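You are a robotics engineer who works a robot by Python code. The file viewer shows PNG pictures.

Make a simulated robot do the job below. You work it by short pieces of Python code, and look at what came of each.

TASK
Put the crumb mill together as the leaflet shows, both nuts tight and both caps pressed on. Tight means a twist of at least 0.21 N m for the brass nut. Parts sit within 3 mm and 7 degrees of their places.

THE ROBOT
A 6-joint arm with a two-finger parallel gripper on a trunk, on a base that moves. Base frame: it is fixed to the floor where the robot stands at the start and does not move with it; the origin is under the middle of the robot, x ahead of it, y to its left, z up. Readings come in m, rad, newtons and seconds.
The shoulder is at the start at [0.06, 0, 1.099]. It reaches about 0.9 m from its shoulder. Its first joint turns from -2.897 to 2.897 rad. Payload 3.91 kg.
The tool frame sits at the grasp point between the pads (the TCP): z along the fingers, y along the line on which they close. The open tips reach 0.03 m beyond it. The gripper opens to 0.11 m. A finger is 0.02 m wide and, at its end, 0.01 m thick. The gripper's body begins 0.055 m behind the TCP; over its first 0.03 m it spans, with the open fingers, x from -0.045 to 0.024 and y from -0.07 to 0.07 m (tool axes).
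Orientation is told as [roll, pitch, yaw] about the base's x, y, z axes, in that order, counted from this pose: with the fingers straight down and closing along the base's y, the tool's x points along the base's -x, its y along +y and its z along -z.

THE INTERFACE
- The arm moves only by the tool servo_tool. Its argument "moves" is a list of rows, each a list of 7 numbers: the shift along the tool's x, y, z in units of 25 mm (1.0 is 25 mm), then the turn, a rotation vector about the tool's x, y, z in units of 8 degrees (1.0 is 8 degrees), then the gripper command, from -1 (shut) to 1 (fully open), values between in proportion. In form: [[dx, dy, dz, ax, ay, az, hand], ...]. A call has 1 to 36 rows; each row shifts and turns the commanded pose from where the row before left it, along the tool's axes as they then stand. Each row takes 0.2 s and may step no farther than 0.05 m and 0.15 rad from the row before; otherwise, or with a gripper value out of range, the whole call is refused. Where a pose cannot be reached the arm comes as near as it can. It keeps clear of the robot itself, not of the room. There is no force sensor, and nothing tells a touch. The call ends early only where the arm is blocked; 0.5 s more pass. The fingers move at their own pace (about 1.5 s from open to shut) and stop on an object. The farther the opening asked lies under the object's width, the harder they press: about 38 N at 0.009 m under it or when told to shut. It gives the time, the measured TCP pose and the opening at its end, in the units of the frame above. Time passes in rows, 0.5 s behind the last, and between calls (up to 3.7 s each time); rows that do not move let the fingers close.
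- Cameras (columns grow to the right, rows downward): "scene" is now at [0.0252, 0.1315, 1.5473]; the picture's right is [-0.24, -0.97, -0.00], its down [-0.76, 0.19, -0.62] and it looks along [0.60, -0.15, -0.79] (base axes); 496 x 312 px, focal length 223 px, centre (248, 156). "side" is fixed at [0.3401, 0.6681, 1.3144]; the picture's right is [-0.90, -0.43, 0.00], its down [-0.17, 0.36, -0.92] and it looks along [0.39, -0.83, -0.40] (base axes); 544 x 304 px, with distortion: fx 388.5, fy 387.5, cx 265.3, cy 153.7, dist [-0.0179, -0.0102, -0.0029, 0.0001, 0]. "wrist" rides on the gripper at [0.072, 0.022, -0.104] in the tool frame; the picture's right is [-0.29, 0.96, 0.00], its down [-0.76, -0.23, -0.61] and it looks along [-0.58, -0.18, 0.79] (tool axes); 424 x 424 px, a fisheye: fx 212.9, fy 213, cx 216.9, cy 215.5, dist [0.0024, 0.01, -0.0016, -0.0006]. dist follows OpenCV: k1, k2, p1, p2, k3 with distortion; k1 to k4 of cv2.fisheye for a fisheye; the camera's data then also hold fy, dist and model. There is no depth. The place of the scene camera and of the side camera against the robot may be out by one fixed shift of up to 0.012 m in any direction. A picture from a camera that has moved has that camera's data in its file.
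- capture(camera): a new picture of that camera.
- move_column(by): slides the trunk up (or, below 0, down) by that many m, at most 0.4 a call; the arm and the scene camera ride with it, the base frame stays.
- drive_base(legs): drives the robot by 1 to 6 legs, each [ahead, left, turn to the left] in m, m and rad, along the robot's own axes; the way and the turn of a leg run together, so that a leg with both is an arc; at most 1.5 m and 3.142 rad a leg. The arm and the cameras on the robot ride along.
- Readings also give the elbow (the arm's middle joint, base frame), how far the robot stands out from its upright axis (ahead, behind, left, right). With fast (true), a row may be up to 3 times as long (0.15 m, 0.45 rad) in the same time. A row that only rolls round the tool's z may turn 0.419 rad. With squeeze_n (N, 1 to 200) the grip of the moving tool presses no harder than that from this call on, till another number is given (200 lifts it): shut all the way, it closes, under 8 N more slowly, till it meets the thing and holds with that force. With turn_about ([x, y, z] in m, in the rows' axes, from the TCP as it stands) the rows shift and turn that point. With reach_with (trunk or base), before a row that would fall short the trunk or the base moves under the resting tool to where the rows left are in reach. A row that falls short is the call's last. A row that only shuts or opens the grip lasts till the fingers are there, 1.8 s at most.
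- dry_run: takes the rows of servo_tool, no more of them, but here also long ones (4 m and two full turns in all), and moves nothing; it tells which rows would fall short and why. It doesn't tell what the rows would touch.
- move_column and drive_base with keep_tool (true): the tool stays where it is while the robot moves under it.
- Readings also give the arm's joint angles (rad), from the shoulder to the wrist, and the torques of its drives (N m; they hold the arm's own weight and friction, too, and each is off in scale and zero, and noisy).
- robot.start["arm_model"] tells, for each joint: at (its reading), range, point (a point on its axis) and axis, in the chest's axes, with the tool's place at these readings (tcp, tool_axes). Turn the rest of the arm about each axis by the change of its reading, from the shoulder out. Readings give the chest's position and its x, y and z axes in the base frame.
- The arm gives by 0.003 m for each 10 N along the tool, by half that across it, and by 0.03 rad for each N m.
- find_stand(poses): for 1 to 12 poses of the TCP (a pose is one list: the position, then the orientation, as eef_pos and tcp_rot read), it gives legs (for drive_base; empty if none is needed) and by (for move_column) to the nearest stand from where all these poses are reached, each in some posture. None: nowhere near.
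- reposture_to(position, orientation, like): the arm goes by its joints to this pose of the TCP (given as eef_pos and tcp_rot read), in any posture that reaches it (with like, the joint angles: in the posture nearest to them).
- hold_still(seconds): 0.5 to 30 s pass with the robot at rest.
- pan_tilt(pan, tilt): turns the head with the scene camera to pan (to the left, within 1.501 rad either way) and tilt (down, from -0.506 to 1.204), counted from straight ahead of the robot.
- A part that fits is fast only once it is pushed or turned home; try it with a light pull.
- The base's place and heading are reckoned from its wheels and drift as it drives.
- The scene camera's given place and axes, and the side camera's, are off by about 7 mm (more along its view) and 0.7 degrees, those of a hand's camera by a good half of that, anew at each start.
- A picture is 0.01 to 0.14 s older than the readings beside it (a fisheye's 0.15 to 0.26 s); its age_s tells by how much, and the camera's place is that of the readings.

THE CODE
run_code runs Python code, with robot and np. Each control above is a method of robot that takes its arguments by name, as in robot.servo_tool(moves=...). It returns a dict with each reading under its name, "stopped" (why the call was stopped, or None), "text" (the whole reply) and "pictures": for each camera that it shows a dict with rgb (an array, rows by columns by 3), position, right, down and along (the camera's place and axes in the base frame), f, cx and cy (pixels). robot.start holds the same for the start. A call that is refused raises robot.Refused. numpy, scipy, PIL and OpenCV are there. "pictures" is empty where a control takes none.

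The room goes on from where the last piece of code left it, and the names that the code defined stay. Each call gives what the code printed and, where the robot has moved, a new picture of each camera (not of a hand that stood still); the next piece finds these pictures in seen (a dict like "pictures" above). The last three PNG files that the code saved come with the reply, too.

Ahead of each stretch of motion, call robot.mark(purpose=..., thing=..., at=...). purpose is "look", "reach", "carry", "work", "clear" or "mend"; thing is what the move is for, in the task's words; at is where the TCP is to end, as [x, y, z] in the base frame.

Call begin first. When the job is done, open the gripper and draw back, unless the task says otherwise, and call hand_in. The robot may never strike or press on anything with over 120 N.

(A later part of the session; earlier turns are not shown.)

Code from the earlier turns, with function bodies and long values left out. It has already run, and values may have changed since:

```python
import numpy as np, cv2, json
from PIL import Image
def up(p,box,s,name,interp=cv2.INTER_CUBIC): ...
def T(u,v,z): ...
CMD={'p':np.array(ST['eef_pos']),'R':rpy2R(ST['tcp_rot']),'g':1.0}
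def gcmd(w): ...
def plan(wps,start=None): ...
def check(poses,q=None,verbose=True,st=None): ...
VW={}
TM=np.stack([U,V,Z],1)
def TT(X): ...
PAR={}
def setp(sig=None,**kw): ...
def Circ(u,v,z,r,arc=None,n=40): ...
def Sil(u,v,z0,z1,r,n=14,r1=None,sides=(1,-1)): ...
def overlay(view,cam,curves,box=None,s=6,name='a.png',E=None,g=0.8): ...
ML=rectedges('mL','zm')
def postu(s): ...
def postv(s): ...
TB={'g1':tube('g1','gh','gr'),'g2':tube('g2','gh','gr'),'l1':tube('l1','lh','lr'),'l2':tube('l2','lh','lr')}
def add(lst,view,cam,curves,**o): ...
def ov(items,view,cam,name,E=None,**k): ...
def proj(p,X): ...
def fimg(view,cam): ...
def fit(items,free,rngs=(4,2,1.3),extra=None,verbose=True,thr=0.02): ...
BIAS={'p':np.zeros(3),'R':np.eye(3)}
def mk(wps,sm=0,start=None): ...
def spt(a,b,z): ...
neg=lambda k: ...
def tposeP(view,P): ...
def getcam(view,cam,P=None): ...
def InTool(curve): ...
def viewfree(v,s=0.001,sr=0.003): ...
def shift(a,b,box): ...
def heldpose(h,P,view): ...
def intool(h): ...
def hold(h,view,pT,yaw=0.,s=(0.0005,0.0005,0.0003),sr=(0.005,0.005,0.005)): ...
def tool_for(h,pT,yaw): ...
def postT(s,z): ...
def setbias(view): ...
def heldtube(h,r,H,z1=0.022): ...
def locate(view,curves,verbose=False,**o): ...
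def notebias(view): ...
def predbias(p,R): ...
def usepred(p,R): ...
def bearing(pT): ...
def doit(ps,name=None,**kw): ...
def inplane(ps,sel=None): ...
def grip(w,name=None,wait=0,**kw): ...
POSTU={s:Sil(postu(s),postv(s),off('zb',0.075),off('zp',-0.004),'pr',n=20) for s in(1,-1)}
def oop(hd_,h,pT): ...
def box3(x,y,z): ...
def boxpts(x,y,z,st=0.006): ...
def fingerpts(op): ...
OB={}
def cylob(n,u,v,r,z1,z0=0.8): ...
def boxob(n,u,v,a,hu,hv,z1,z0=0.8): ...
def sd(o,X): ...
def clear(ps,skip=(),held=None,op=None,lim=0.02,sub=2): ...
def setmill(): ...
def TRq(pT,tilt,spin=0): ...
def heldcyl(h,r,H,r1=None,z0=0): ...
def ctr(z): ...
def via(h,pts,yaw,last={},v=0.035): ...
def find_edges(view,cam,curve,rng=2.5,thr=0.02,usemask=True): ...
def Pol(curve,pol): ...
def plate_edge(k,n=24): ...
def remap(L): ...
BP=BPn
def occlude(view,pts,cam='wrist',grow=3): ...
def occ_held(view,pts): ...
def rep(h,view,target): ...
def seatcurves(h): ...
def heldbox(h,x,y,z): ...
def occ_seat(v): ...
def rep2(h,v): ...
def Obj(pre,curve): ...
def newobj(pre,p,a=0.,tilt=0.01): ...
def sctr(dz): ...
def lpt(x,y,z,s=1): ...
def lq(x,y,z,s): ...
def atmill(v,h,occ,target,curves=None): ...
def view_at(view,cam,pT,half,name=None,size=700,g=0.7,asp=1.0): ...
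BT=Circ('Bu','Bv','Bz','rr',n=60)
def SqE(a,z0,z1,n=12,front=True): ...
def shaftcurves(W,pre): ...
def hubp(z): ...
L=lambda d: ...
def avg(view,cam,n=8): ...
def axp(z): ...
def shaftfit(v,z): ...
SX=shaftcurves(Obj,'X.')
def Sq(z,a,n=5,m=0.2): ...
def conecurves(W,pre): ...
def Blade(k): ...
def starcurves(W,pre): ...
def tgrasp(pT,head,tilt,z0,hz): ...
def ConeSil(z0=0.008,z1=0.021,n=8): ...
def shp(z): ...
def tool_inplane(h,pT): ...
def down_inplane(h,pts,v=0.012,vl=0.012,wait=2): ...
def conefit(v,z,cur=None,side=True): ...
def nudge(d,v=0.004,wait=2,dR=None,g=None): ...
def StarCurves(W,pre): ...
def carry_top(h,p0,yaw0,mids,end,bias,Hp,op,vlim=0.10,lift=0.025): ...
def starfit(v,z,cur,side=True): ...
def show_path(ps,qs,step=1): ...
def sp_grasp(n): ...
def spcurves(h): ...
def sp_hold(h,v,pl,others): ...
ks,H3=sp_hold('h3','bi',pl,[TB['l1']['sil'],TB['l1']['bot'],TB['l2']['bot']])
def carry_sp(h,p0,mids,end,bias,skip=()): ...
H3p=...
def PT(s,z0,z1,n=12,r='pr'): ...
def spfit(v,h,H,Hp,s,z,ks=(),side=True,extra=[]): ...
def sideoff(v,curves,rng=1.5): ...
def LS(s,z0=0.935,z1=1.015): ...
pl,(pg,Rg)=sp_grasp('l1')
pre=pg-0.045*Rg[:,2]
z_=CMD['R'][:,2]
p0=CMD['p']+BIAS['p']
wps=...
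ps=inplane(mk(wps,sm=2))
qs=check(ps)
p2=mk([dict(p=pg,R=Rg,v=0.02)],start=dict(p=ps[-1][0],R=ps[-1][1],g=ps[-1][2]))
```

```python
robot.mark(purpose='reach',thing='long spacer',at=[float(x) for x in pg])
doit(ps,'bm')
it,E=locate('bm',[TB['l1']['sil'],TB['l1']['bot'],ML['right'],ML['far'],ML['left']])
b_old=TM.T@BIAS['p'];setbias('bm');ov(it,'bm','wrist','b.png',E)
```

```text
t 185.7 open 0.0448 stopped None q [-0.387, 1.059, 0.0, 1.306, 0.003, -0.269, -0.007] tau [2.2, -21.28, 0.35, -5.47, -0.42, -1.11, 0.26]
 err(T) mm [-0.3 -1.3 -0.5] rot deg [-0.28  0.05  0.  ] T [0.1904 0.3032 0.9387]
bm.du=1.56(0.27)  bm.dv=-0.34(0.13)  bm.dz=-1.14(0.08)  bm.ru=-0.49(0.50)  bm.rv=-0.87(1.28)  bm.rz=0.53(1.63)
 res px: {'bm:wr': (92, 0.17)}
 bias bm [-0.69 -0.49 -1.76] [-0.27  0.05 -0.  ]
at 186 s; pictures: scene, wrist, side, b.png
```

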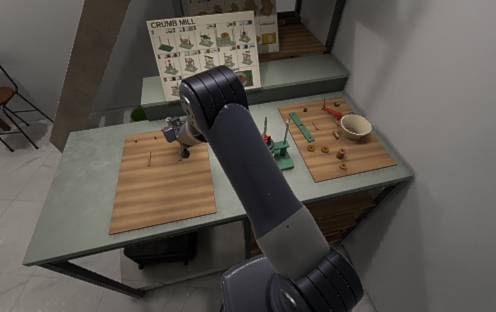

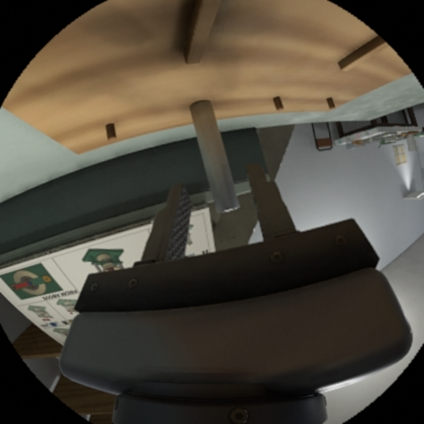

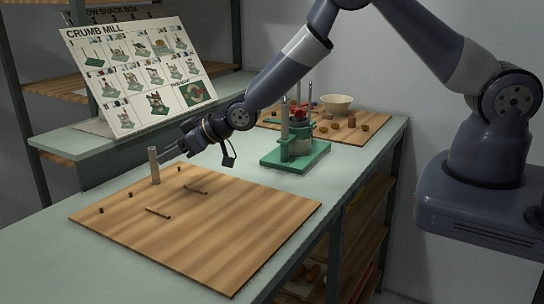

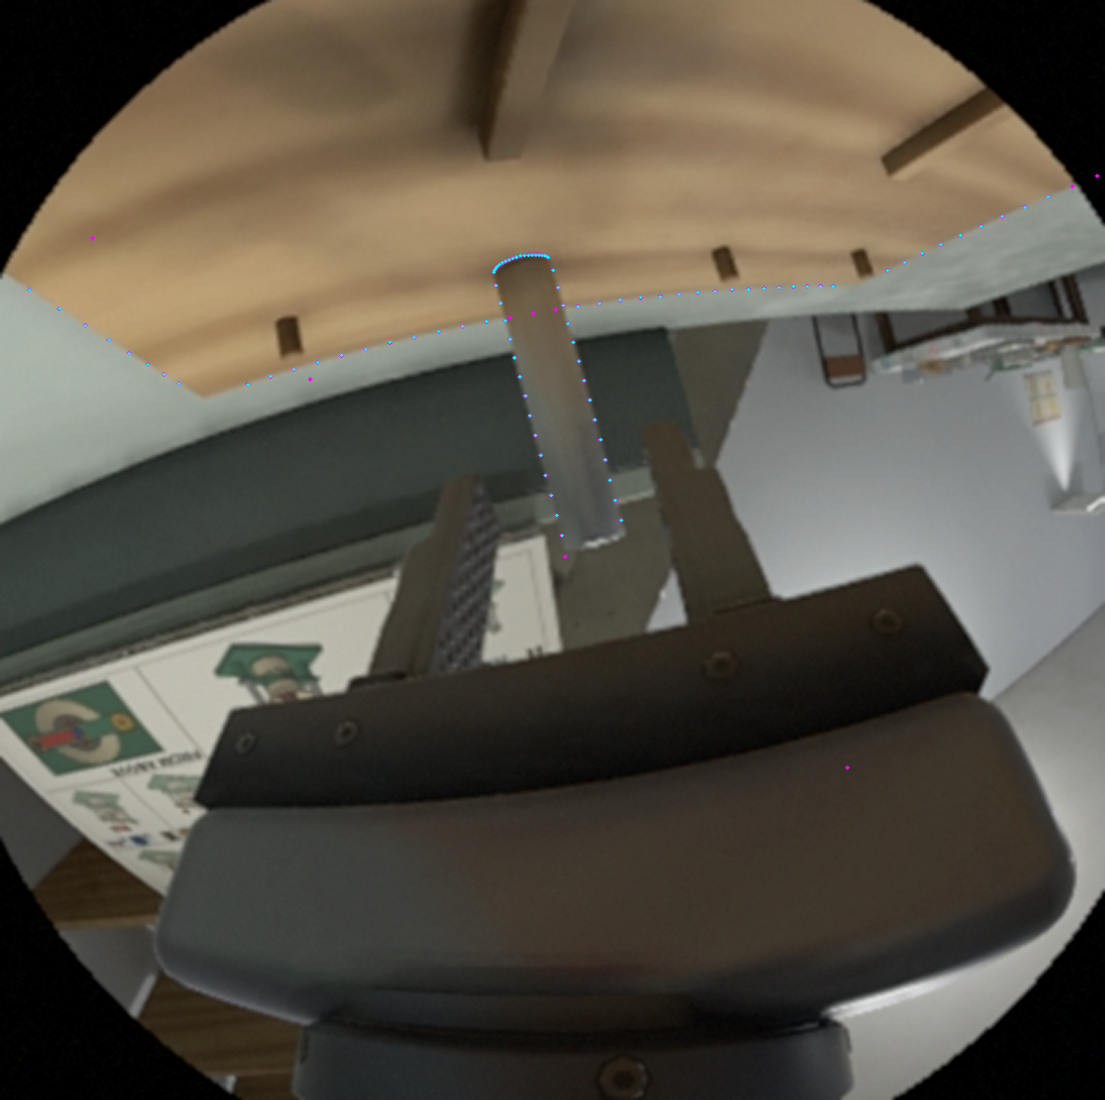

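```python
BIAS.update(p=TM@np.array([-0.001,-0.001,-0.0012]),R=np.eye(3))
ps=inplane(mk([dict(p=pg,R=Rg,v=0.018,w=0.034,wait=1)]))
ps+=[(ps[-1][0],ps[-1][1],-1)]*2
doit(ps,'bn')
ks,H4=sp_hold('h4','bn',pl,[TB['l1']['bot']])
OB.pop('l1',None)
ps,H4p=carry_sp('h4',pl,[[0.185,0.26,0.96],[0.11,0.13,1.03],[0.068,0.02,1.062],[0.04,-0.06,1.060]],postT(-1,1.050),[-0.0002,-0.0018,0.0015])
```

```text
t 187.8 open 0.0179 stopped None q [-0.386, 1.176, 0.0, 1.127, -0.016, -0.209, 0.016] tau [1.96, -22.7, 0.12, -5.84, -0.38, -1.06, 0.26]
 err(T) mm [-1.4 -0.9 -2.1] rot deg [0.13 0.17 0.12] T [0.2255 0.3182 0.9151]
bn.du=-0.81(0.26)  bn.dv=-0.28(0.16)  bn.dz=1.22(0.08)  bn.ru=0.21(0.51)  bn.rv=-1.28(1.02)  bn.rz=0.63(1.55)
 res px: {'bn:wr': (59, 0.14)}
held h4 origin in tool [ 0.0512 -0.      0.0463]
bn.du=-0.82(0.27)  bn.dv=-0.31(0.16)  bn.dz=1.23(0.08)  bn.ru=0.28(0.53)  bn.rv=-1.37(1.20)  bn.rz=1.76(2.03)  h4.x=-0.09(0.32)  h4.y=0.04(0.11)  h4.z=0.09(0.16)  h4.rx=8.39(2.30)  h4.ry=-0.13(7.49)
 res px: {'bn:wr': (101, 0.14)}
 bias bn [-2.32 -1.7  -1.34] [0.08 0.06 0.11]
h4 - place mm [-0.1   0.03  0.1 ] axis [-0.0002 -0.0085  1.    ] yaw 0.06
(array([0.0512, 0.0001, 0.0462]), array([[-0.464 , -0.195 , -0.8641],
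       [-0.378 ,  0.9258, -0.006 ],
       [ 0.8011,  0.3238, -0.5033]]))
rows 22 worst ik err 0.0000 q end [ 0.26  0.24  0.    2.03 -0.01 -0.17  0.01] min [-0.39  0.24  0.    1.12 -0.02 -0.18  0.01] max [ 0.26  1.15  0.    2.03 -0.01 -0.11  0.02] max dq 0.1
 clear mm: {'held-postR': (5.4, 19), 'held-table': (10.0, 0)}
0 [0.2269 0.3193 0.9289] head 22.2 tilt 59.9 bear 22.1 [-0.39  1.15  0.    1.12 -0.01 -0.18  0.01] 0
3 [0.2081 0.2976 0.9786] head 21.1 tilt 59.8 bear 21.1 [-0.37  1.    0.    1.25 -0.01 -0.16  0.01] 0
6 [0.1589 0.2316 1.0421] head 17.2 tilt 59.8 bear 17.1 [-0.3   0.75  0.    1.52 -0.01 -0.17  0.01] 0
9 [0.1135 0.1547 1.0846] head 11.2 tilt 59.8 bear 11.2 [-0.2   0.54  0.    1.72 -0.01 -0.17  0.01] 0
12 [0.0705 0.0589 1.1194] head 1.8 tilt 59.8 bear 1.8 [-0.03  0.35  0.    1.87 -0.02 -0.13  0.02] 0
15 [ 0.0378 -0.0281  1.1293] head -8.2 tilt 59.9 bear -8.2 [ 0.14  0.27  0.    1.94 -0.02 -0.11  0.02] 0
18 [ 0.0121 -0.0721  1.1205] head -13.8 tilt 59.8 bear -13.9 [ 0.24  0.25  0.    2.   -0.02 -0.15  0.02] 0
21 [ 0.0032 -0.0813  1.116 ] head -15.2 tilt 59.8 bear -15.2 [ 0.26  0.24  0.    2.03 -0.01 -0.17  0.01] 0
at 188 s; pictures: scene, wrist, side, a.png
```

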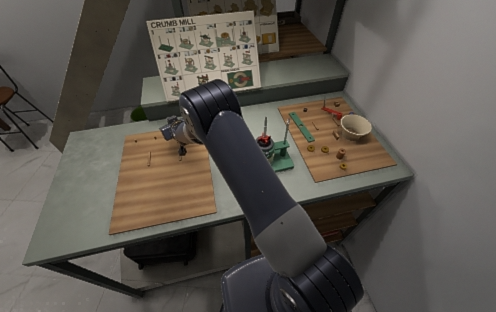

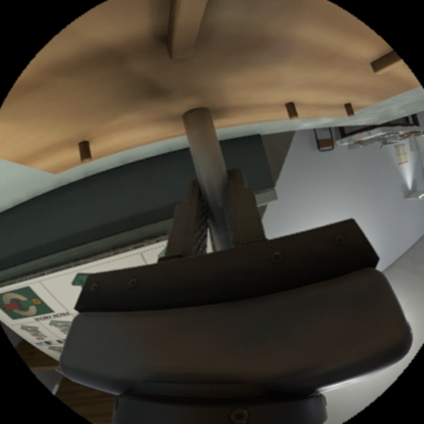

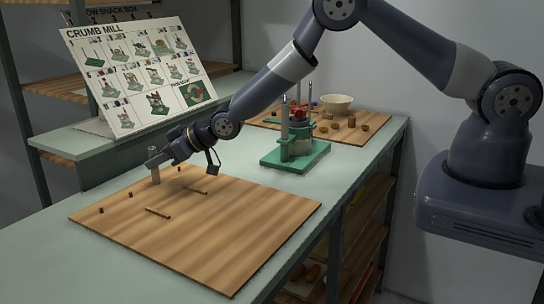

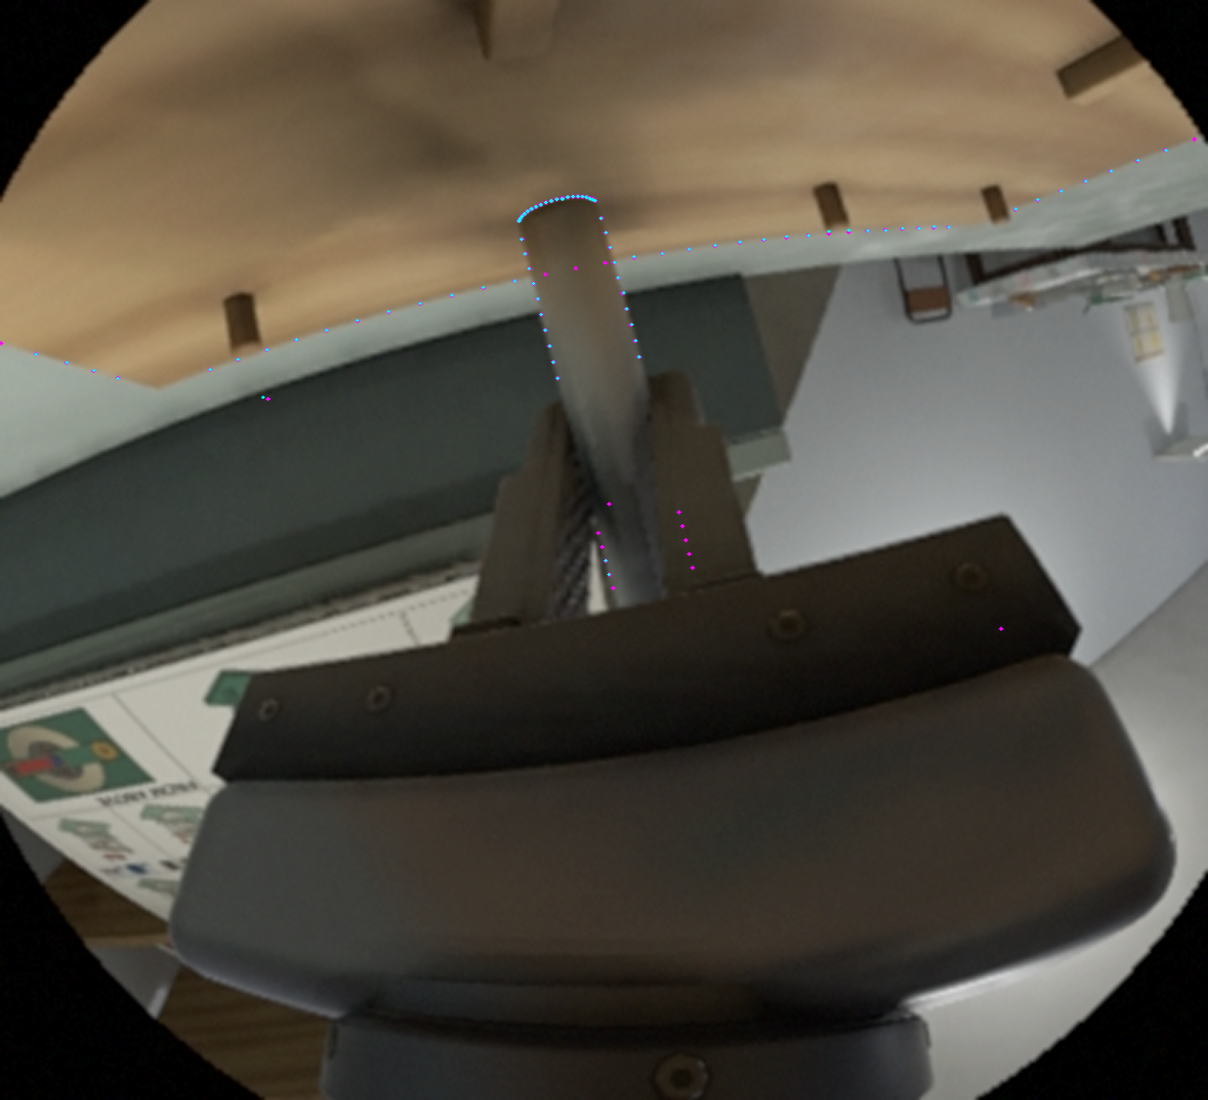

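```python
robot.mark(purpose='carry',thing='long spacer',at=[float(x) for x in tool_inplane('h4',postT(-1,0.925))[0]])
doit(ps,'bo')
it,E=spfit('bo','h4',H4,H4p,-1,1.050,ks=ks,side=False,extra=[LS(1)])
sideoff('bo',dict(sp=H4['sil'],post=PT(-1,0.985,1.02,8),top=PT(-1,1.028,1.042,4)))
```

```text
t 193.1 open 0.0178 stopped None q [0.267, 0.246, 0.0, 2.026, -0.033, -0.171, 0.026] tau [1.65, -8.9, 0.13, -6.78, -0.26, -1.28, 0.17]
 err(T) mm [-0.7 -0.4 -1.1] rot deg [-0.01  0.39  0.1 ] T [ 0.0026 -0.0816  1.1149]
bo.du=0.91(0.34)  bo.dv=-0.95(0.16)  bo.dz=0.61(0.33)  bo.ru=-0.64(1.43)  bo.rv=1.60(2.40)  bo.rz=-1.31(2.86)  h4.x=0.10(0.32)  h4.y=-0.05(0.13)  h4.z=0.12(0.16)  h4.rx=4.11(4.55)  h4.ry=0.07(7.50)
 res px: {'bo:wr': (136, 0.16)}
 bias bo [ 0.65 -1.9  -0.72] [-0.04  0.35  0.18]
h4 - place mm [ 0.65  0.11 -2.27] axis [ 0.0073 -0.0018  1.    ] yaw -37.18
sp [array([-0.3 , -0.36, -0.42, -0.46, -0.43, -0.45, -0.49, -0.51, -0.32, -0.12]), array([-0.32, -0.26, -0.28, -0.29, -0.31, -0.34, -0.38, -0.42, -0.47, -0.4 ])]
post [array([-0.45, -0.49, -0.28,  0.04,  0.02, -0.04, -0.04, -0.08]), array([-0.67, -0.77, -0.84, -0.89, -0.79, -0.33, -0.25, -0.27])]
top [array([-0.03, -0.2 , -0.29, -0.36]), array([-0.49, -0.41, -0.43, -0.48])]
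at 193 s; pictures: scene, wrist, side, a.png, b.png
```

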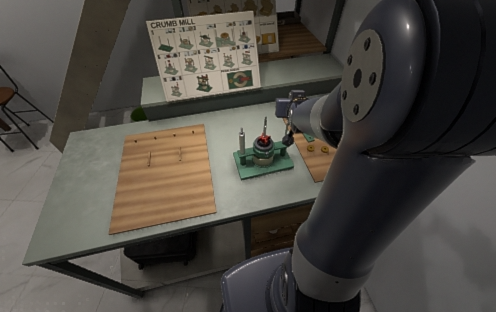

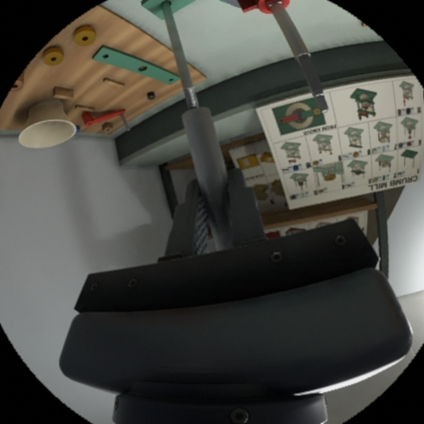

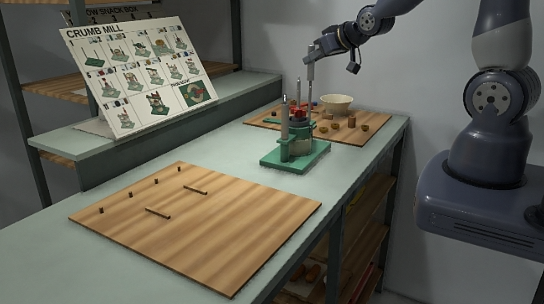

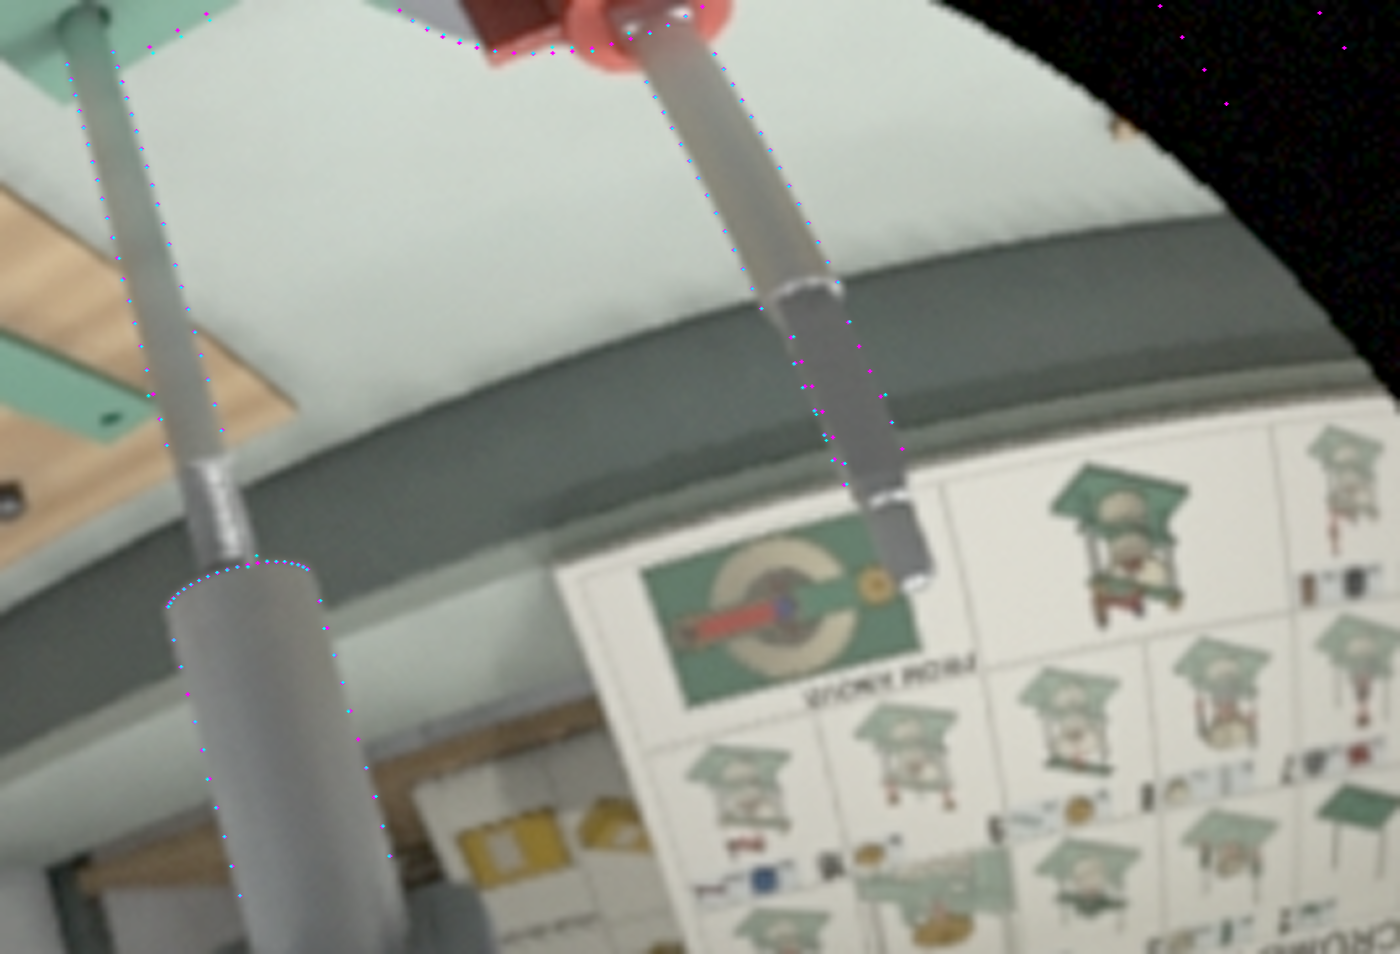

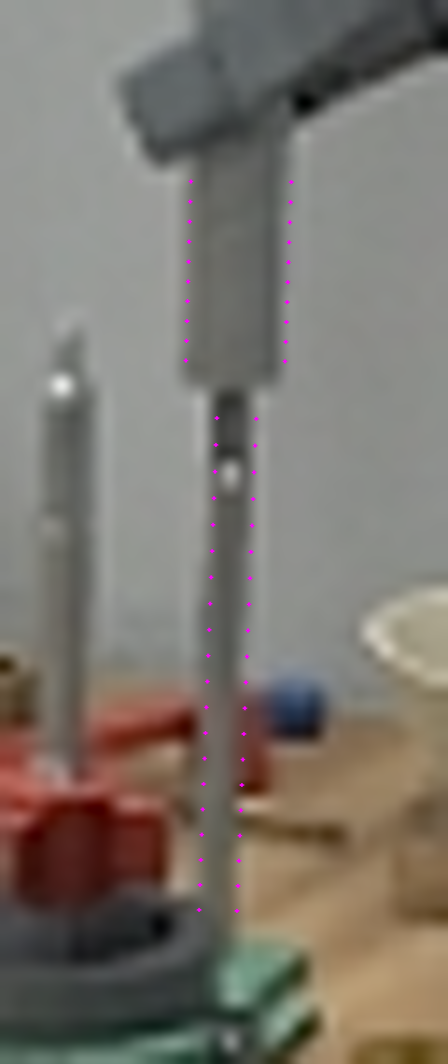

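```python
ps=nudge([-0.0006,0.0,-0.0005],wait=0);st=dict(p=ps[-1][0],R=ps[-1][1],g=-1)
ps+=plan([dict(p=st['p']+[0,0,-0.0085],v=0.004,wait=2)],start=st)
doit(ps,'bp')
it,E=spfit('bp','h4',H4,H4p,-1,1.039,side=False,extra=[LS(1)])
```

```text
t 194.4 open 0.0178 stopped None q [0.267, 0.255, 0.0, 2.044, -0.024, -0.213, 0.019] tau [2.55, -2.69, 0.28, -0.78, -0.38, 0.88, 0.23]
 err(T) mm [-1.3 -0.2  5.6] rot deg [-0.38 -0.69  0.03] T [ 0.0013 -0.0815  1.1126]
bp.du=0.80(0.35)  bp.dv=0.32(0.15)  bp.dz=-0.88(0.33)  bp.ru=2.05(1.38)  bp.rv=0.63(2.55)  bp.rz=0.79(2.90)
 res px: {'bp:wr': (137, 0.14)}
 bias bp [-0.7  -0.78  5.76] [-0.2  -0.78  0.17]
h4 - place mm [0.03 1.04 6.5 ] axis [-0.0124  0.0009  0.9999] yaw -37.19
at 194 s; pictures: scene, wrist, side, a.png, b.png
```

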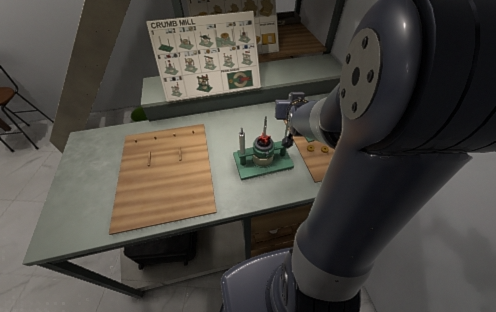

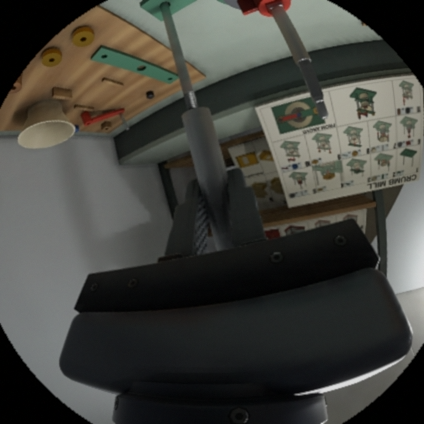

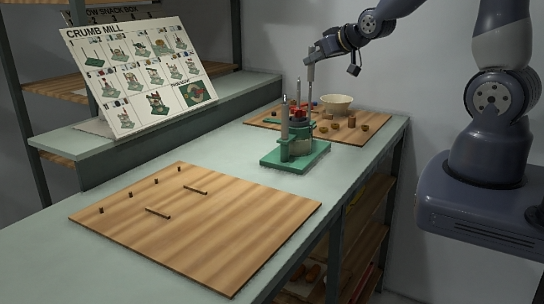

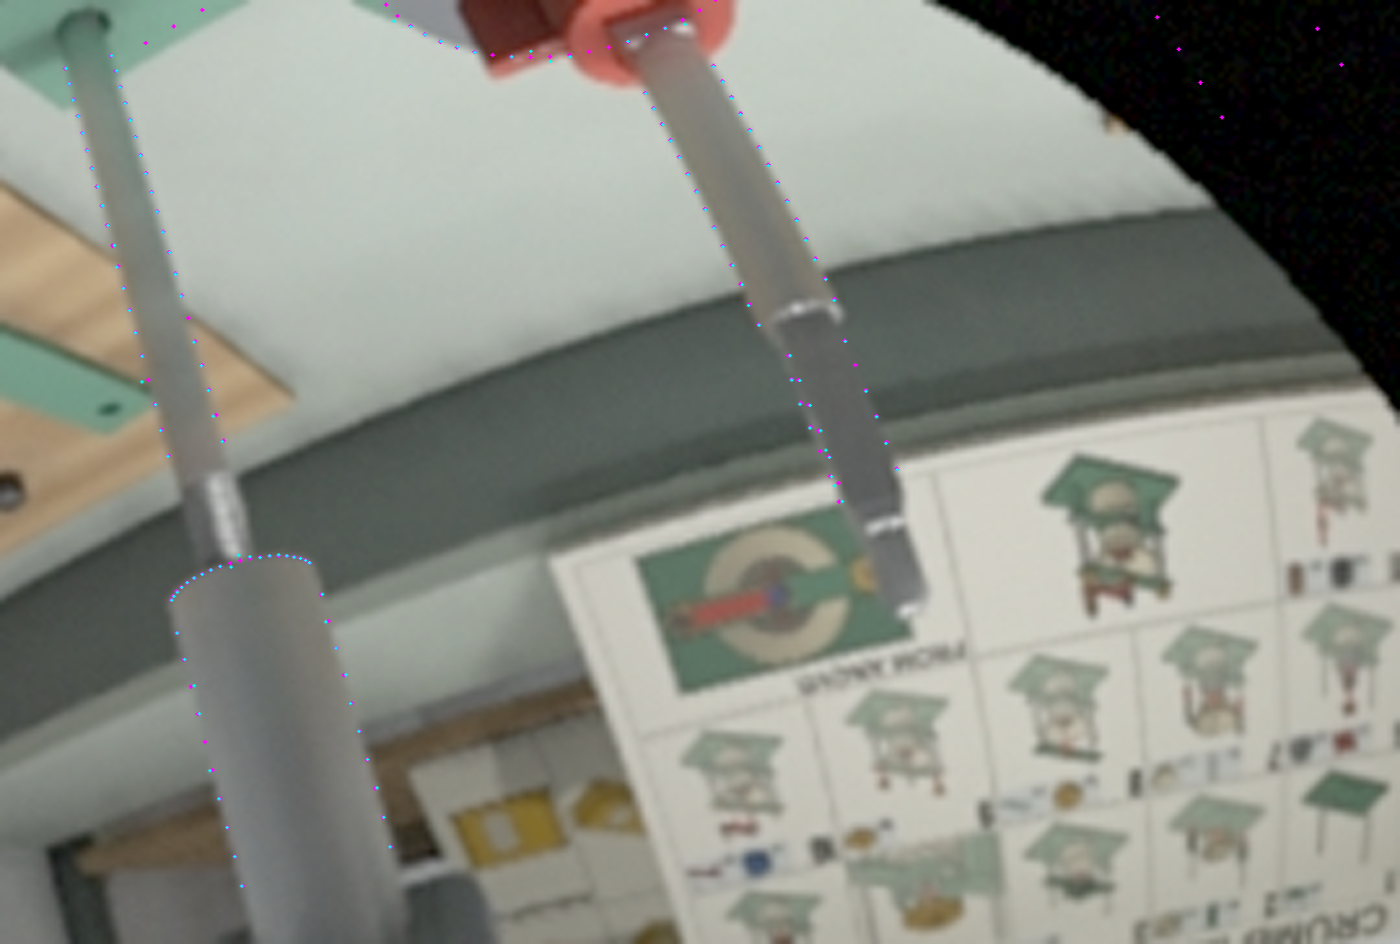

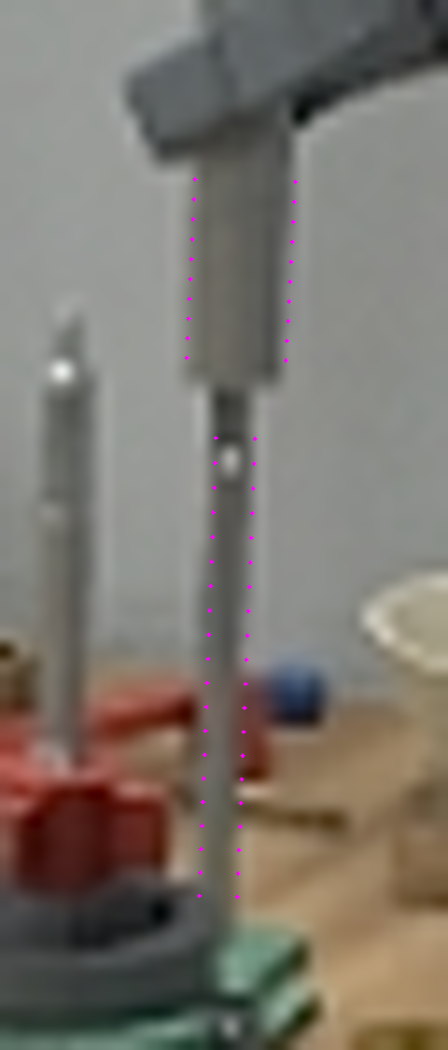

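```python
robot.mark(purpose='mend',thing='long spacer',at=[float(x) for x in tool_inplane('h4',postT(-1,1.039))[0]])
def steps(ds,wait=2,g=None):
    "rows from cumulative shifts (mm, T frame)"
    ps=[(CMD['p']+TM@(np.array(d,float)/1000),CMD['R'],CMD['g'] if g is None else g) for d in ds];return ps+[ps[-1]]*wait
doit(steps([(0,0,3),(0,-0.3,5.2),(-0.05,-0.6,5.2),(-0.1,-0.9,5.0),(-0.1,-0.9,4.0),(-0.1,-0.85,2)]),'bq')
it,E=spfit('bq','h4',H4,H4p,-1,1.041,side=False,extra=[LS(1)])
```

```text
t 196.1 open 0.0178 stopped None q [0.269, 0.262, 0.0, 2.039, -0.031, -0.202, 0.024] tau [1.93, -9.27, 0.24, -6.42, -0.33, -1.21, 0.24]
 err(T) mm [ 0.1 -1.5 -1. ] rot deg [-0.13  0.14 -0.01] T [ 0.0026 -0.0836  1.108 ]
bq.du=1.90(0.33)  bq.dv=-1.48(0.15)  bq.dz=-2.45(0.31)  bq.ru=0.32(1.41)  bq.rv=3.80(2.33)  bq.rz=-0.99(2.83)
 res px: {'bq:wr': (139, 0.19)}
 bias bq [ 0.82 -1.32 -3.77] [-0.11  0.19  0.08]
h4 - place mm [ 0.31 -0.28 -3.28] axis [ 0.0045 -0.0005  1.    ] yaw -37.28
at 196 s; pictures: scene, wrist, side, a.png, b.png
```

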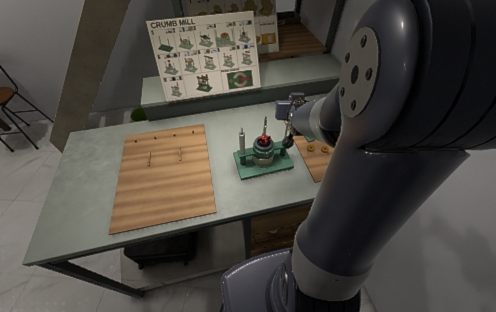

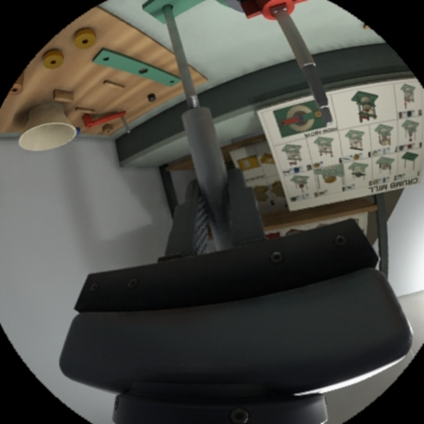

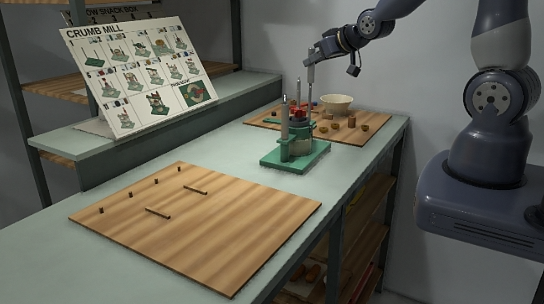

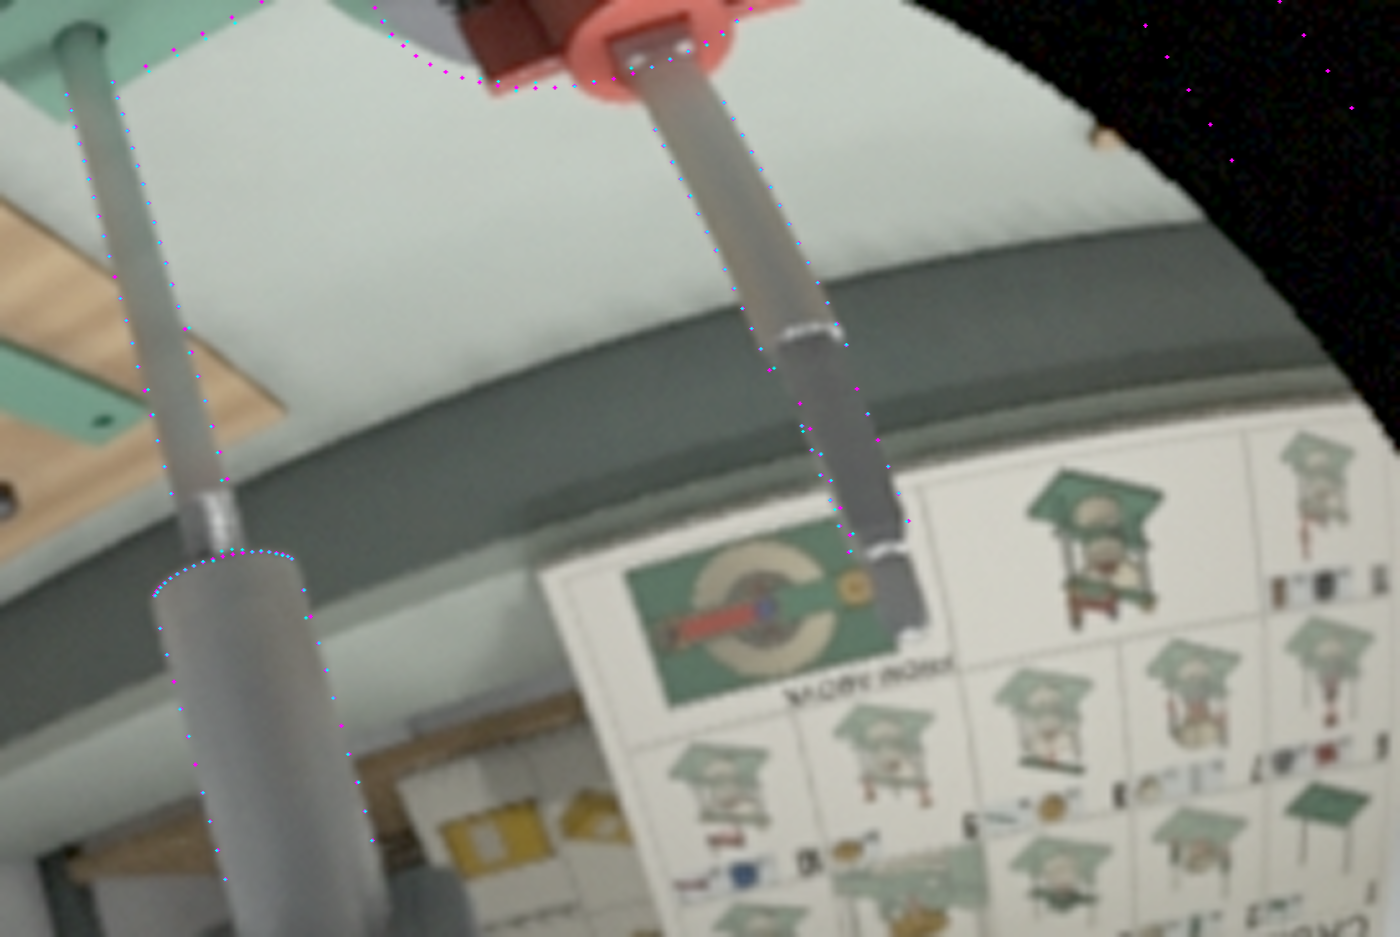

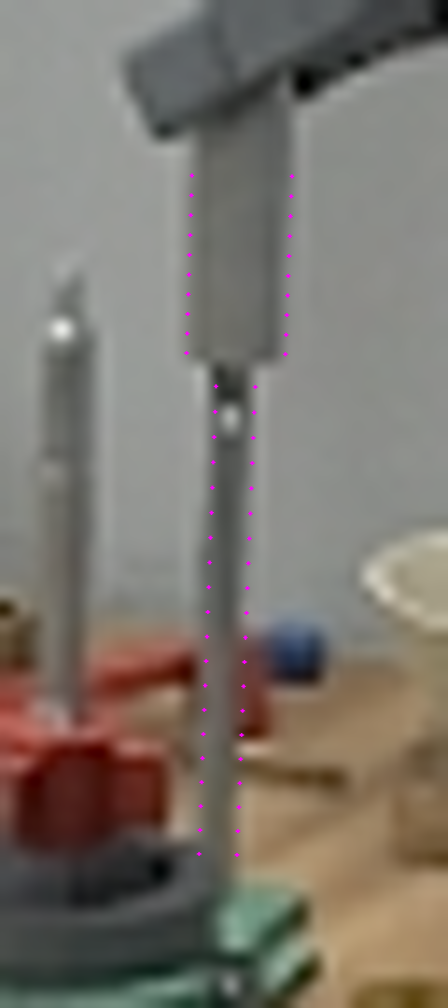

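```python
robot.mark(purpose='carry',thing='long spacer',at=[float(x) for x in tool_inplane('h4',postT(-1,0.925))[0]])
ps=nudge([0.0007,0.0,0.9938-CMD['p'][2]],v=0.016,wait=1)
ps+=[(ps[-1][0],ps[-1][1],gcmd(0.036))]*3
doit(ps,'br')
it,E=locate('br',[LS(1),LS(-1),BT,SX['rnd'],BP['right']]);setbias('br');rep('h4','br',postT(-1,0.925))
overlay('br','wrist',[LS(-1),LS(1),Circ(postu(-1),postv(-1),0.925,'lr','near'),Circ(postu(-1),postv(-1),0.925+PAR['lh'],'lr','near'),BT,BP['right']],name='a.png',g=0.6);
```

```text
t 199.2 open 0.0355 stopped None q [0.274, 0.606, 0.0, 2.108, -0.021, -0.618, 0.009] tau [1.84, -12.64, 0.13, -3.27, -0.34, -1.05, 0.24]
 err(T) mm [-2.7 -2.1  0. ] rot deg [-0.16 -0.1   0.09] T [ 0.0005 -0.0843  0.9938]
br.du=2.69(0.15)  br.dv=-0.62(0.06)  br.dz=0.51(0.07)  br.ru=-0.29(0.62)  br.rv=-1.20(1.59)  br.rz=0.76(1.68)
 res px: {'br:wr': (113, 0.28)}
 bias br [ 0.26 -2.54  0.32] [-0.08 -0.06  0.13]
h4 - place mm [ 0.74 -1.45  1.71] axis [ 0.0001 -0.001   1.    ] yaw -37.23
at 199 s; pictures: scene, wrist, side, a.png
```

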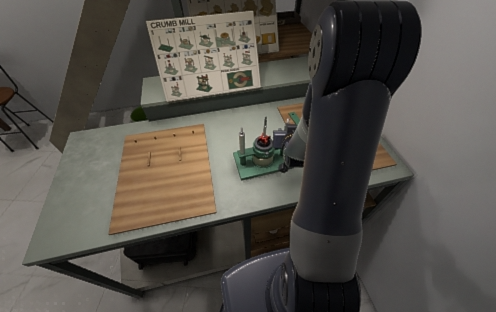

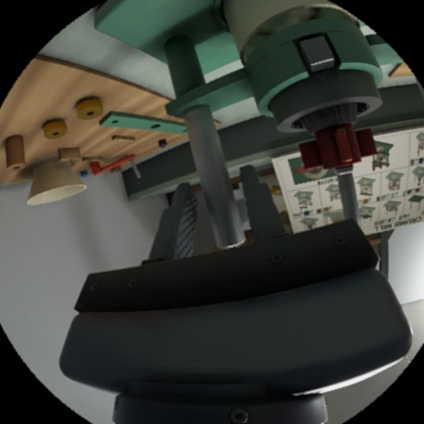

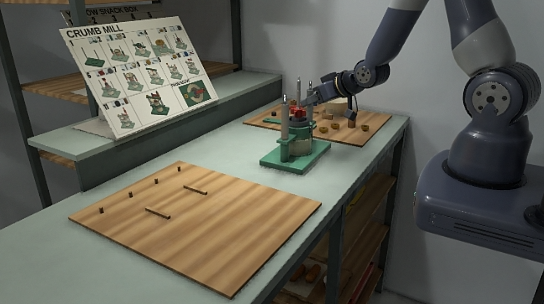

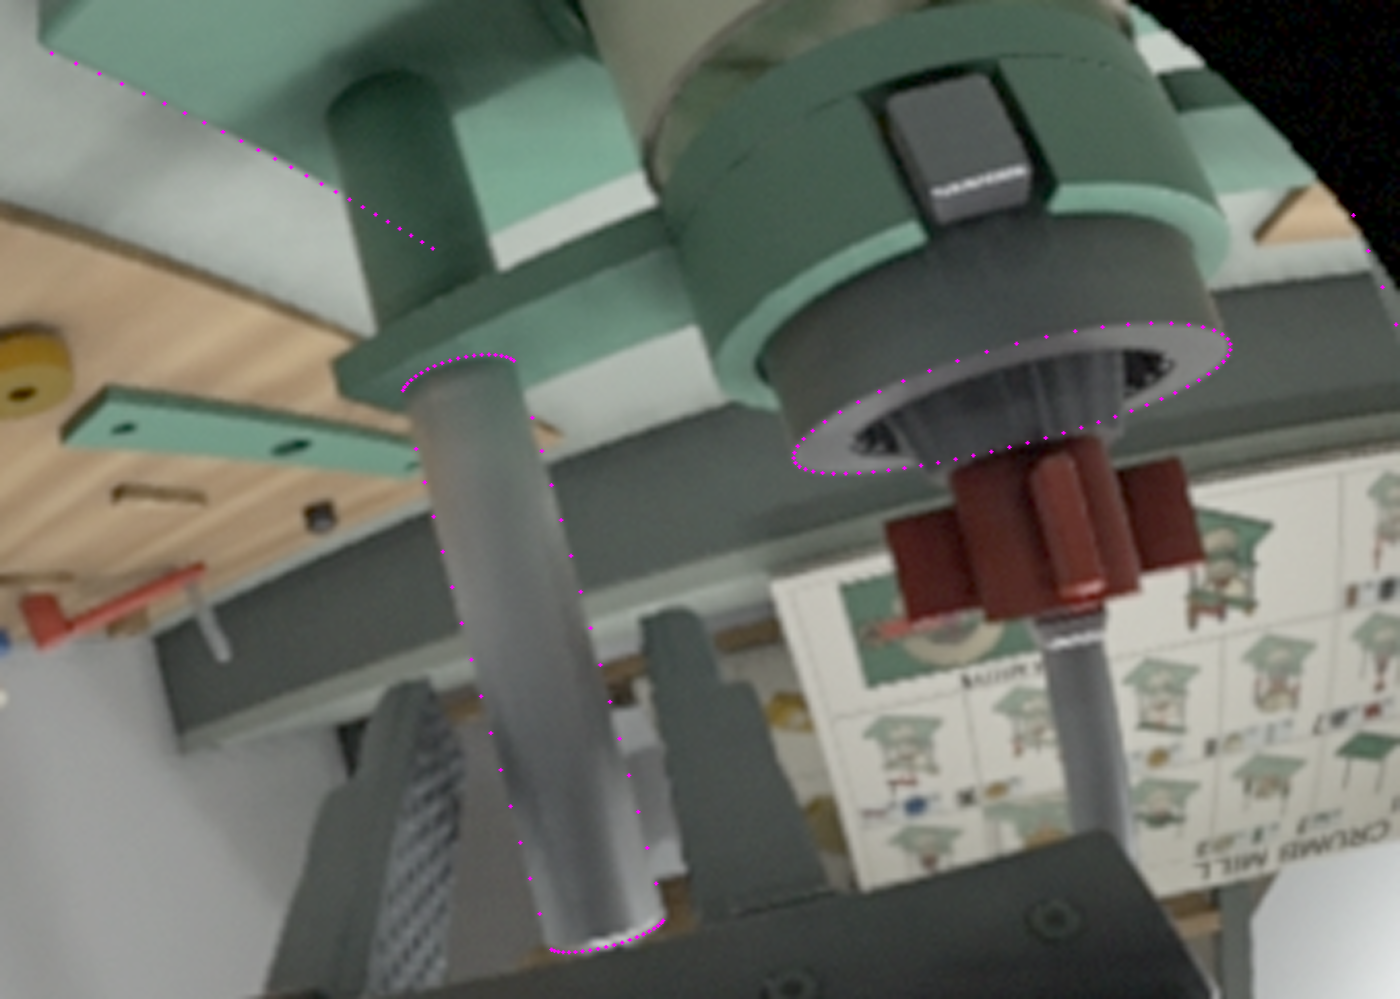

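```python
cylob('lspR',*postT(-1,0)[:2],0.0105,1.021)
hp=np.array([0.053,-0.404,0.88])
good=[]
for v in VW:
    if 'wrist' not in VW[v] or v in('_',): continue
    try:
        c=getcam(v,'wrist');uv=proj(c,TT(hp[None]))[0];d=np.linalg.norm(c['T']-hp)
        if np.hypot(uv[0]-217,uv[1]-215)<215 and 5<uv[0]<419 and 5<uv[1]<419 and (c['R'][:,2]@(TT(hp)-c['position']))>0 and fimg(v,'wrist')[1][int(uv[1]),int(uv[0])]==0: good.append((round(d,3),v,c['T'].round(3).tolist()))
    except Exception as e: pass
print(sorted(good)[:14])
vs=[g[1] for g in sorted(good)[:5]]+['bo']
ims=[view_at(v,'wrist',hp,0.075,size=480,g=0.7) for v in vs]
Image.fromarray(np.concatenate([np.concatenate(ims[:3],1),np.concatenate(ims[3:],1)],0)).save('a.png');print(vs)
ims=[view_at('bj',c,hp,0.085,size=600,g=0.8) for c in('side',)]+[view_at('at','scene',hp,0.085,size=600,g=0.8)]
Image.fromarray(np.concatenate(ims,1)).save('b.png')
```

```text
[(np.float64(0.411), 'p', [-0.107, -0.03, 0.936]), (np.float64(0.422), 'br', [-0.114, -0.03, 0.984]), (np.float64(0.435), 'a', [-0.112, -0.172, 1.208]), (np.float64(0.464), 'bq', [-0.114, -0.029, 1.095]), (np.float64(0.468), 'bp', [-0.116, -0.028, 1.101]), (np.float64(0.469), 'bo', [-0.114, -0.029, 1.106]), (np.float64(0.469), 'o', [-0.108, -0.03, 1.112]), (np.float64(0.474), 'n', [-0.108, -0.031, 1.123]), (np.float64(0.509), 'be', [-0.125, 0.03, 1.078]), (np.float64(0.511), 'ax', [-0.123, 0.03, 1.086]), (np.float64(0.516), 'aw', [-0.122, 0.031, 1.096]), (np.float64(0.517), 'as', [-0.107, 0.065, 1.028]), (np.float64(0.518), 'ar', [-0.108, 0.066, 1.028]), (np.float64(0.522), 'aq', [-0.108, 0.065, 1.043])]
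['p', 'br', 'a', 'bq', 'bp', 'bo']
at 199 s; pictures: a.png, b.png
```

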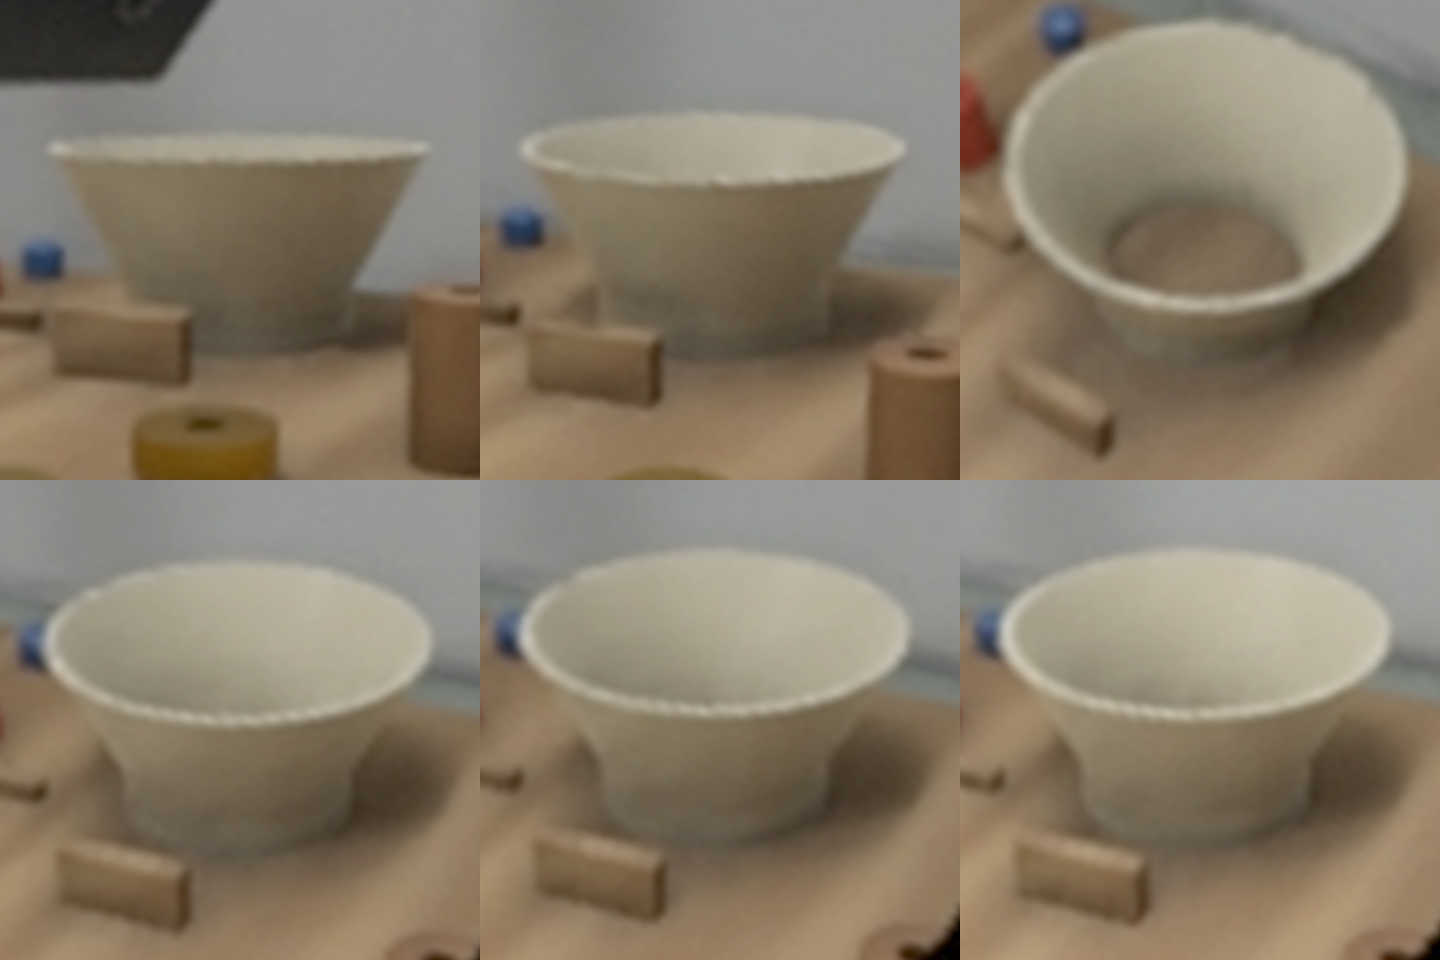

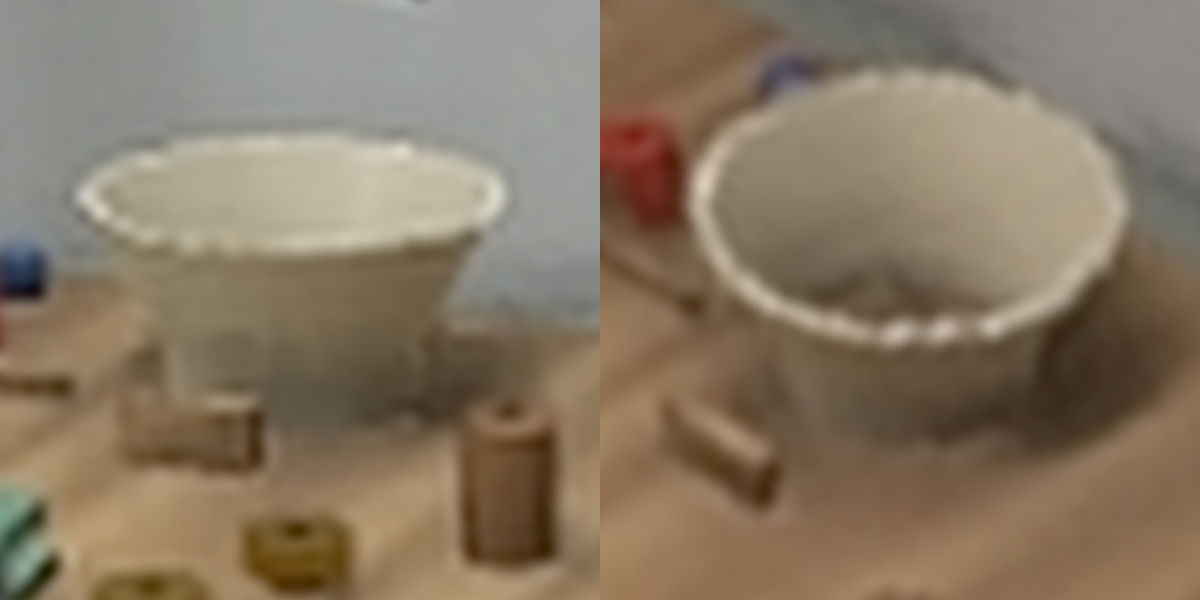

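```python
newobj('P.',[0.053,-0.404,PAR['zm']],0.);setp(Ph=0.061,Pr1=0.060,Pr0=0.036,Pz=0.017,Pi=0.033)
def FunSil(z0=0.024,z1=0.052,n=10):
    def f(P,c):
        zs=np.linspace(z0,z1,n);k=(P['Pr1']-P['Pr0'])/(P['Ph']-P['Pz']);r=P['Pr0']+k*(zs-P['Pz']);e=c['T'];za=P['Pz']-P['Pr0']/k
        a0=np.arctan2(e[1],e[0]);da=np.arccos(np.clip(k*(e[2]-za)/np.hypot(e[0],e[1]),-1,1));X=[];Tn=[]
        for s in(1,-1):
            a=a0+s*da;X.append(np.c_[r*np.cos(a),r*np.sin(a),zs]);t=np.array([k*np.cos(a),k*np.sin(a),1]);Tn.append(np.tile(t/np.linalg.norm(t),(n,1)))
        return np.concatenate(X),np.concatenate(Tn)
    return f
def hopcurves(W,pre): return dict(rim=W(pre,Circ(0,0,'Ph','Pr1',n=60)),far=W(pre,Circ(0,0,'Ph','Pr1','far',n=60)),sil=W(pre,FunSil()),col=W(pre,Sil(0,0,0.003,0.013,'Pr0',6)),bot=W(pre,Circ(0,0,0,'Pr0','near')),inn=W(pre,Circ(0,0,0,'Pi','far')))
PC=hopcurves(Obj,'P.')
it=[]
for v in('p','br','bo','o'): add(it,v,'wrist',[PC['far'],PC['sil'],PC['col'],PC['bot']],thr=0.008)
add(it,'a','wrist',[PC['rim'],PC['bot'],PC['inn']],thr=0.008)
for v in('p','br','bo','o','a'): VW[v].pop('occ_wrist',None)
add(it,'at','scene',[PC['rim']]);add(it,'bj','side',[PC['far'],PC['sil']])
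E=fit(it,['P.u','P.v','Ph','Pr1','Pr0','Pz','Pi'],rngs=(2.5,1.5,1.2))
ov(it,'br','wrist','a.png',E,g=0.7);ov(it,'a','wrist','b.png',E,g=0.7)
# leaflet step 7/8 from the nearest picture
up(VW['bo']['wrist'],(255,85,424,215),7,'c.png')
```

```text
P.u=56.28(0.14)  P.v=-407.66(0.24)  Ph=61.02(0.14)  Pr1=61.75(0.22)  Pr0=36.59(0.12)  Pz=22.24(0.42)  Pi=31.28(0.37)
 res px: {'p:wr': (62, 0.65), 'br:wr': (74, 0.36), 'bo:wr': (77, 0.3), 'o:wr': (69, 0.83), 'a:wr': (83, 0.8), 'at:sc': (60, 0.57), 'bj:si': (50, 0.3)}
at 199 s; pictures: a.png, b.png, c.png
```

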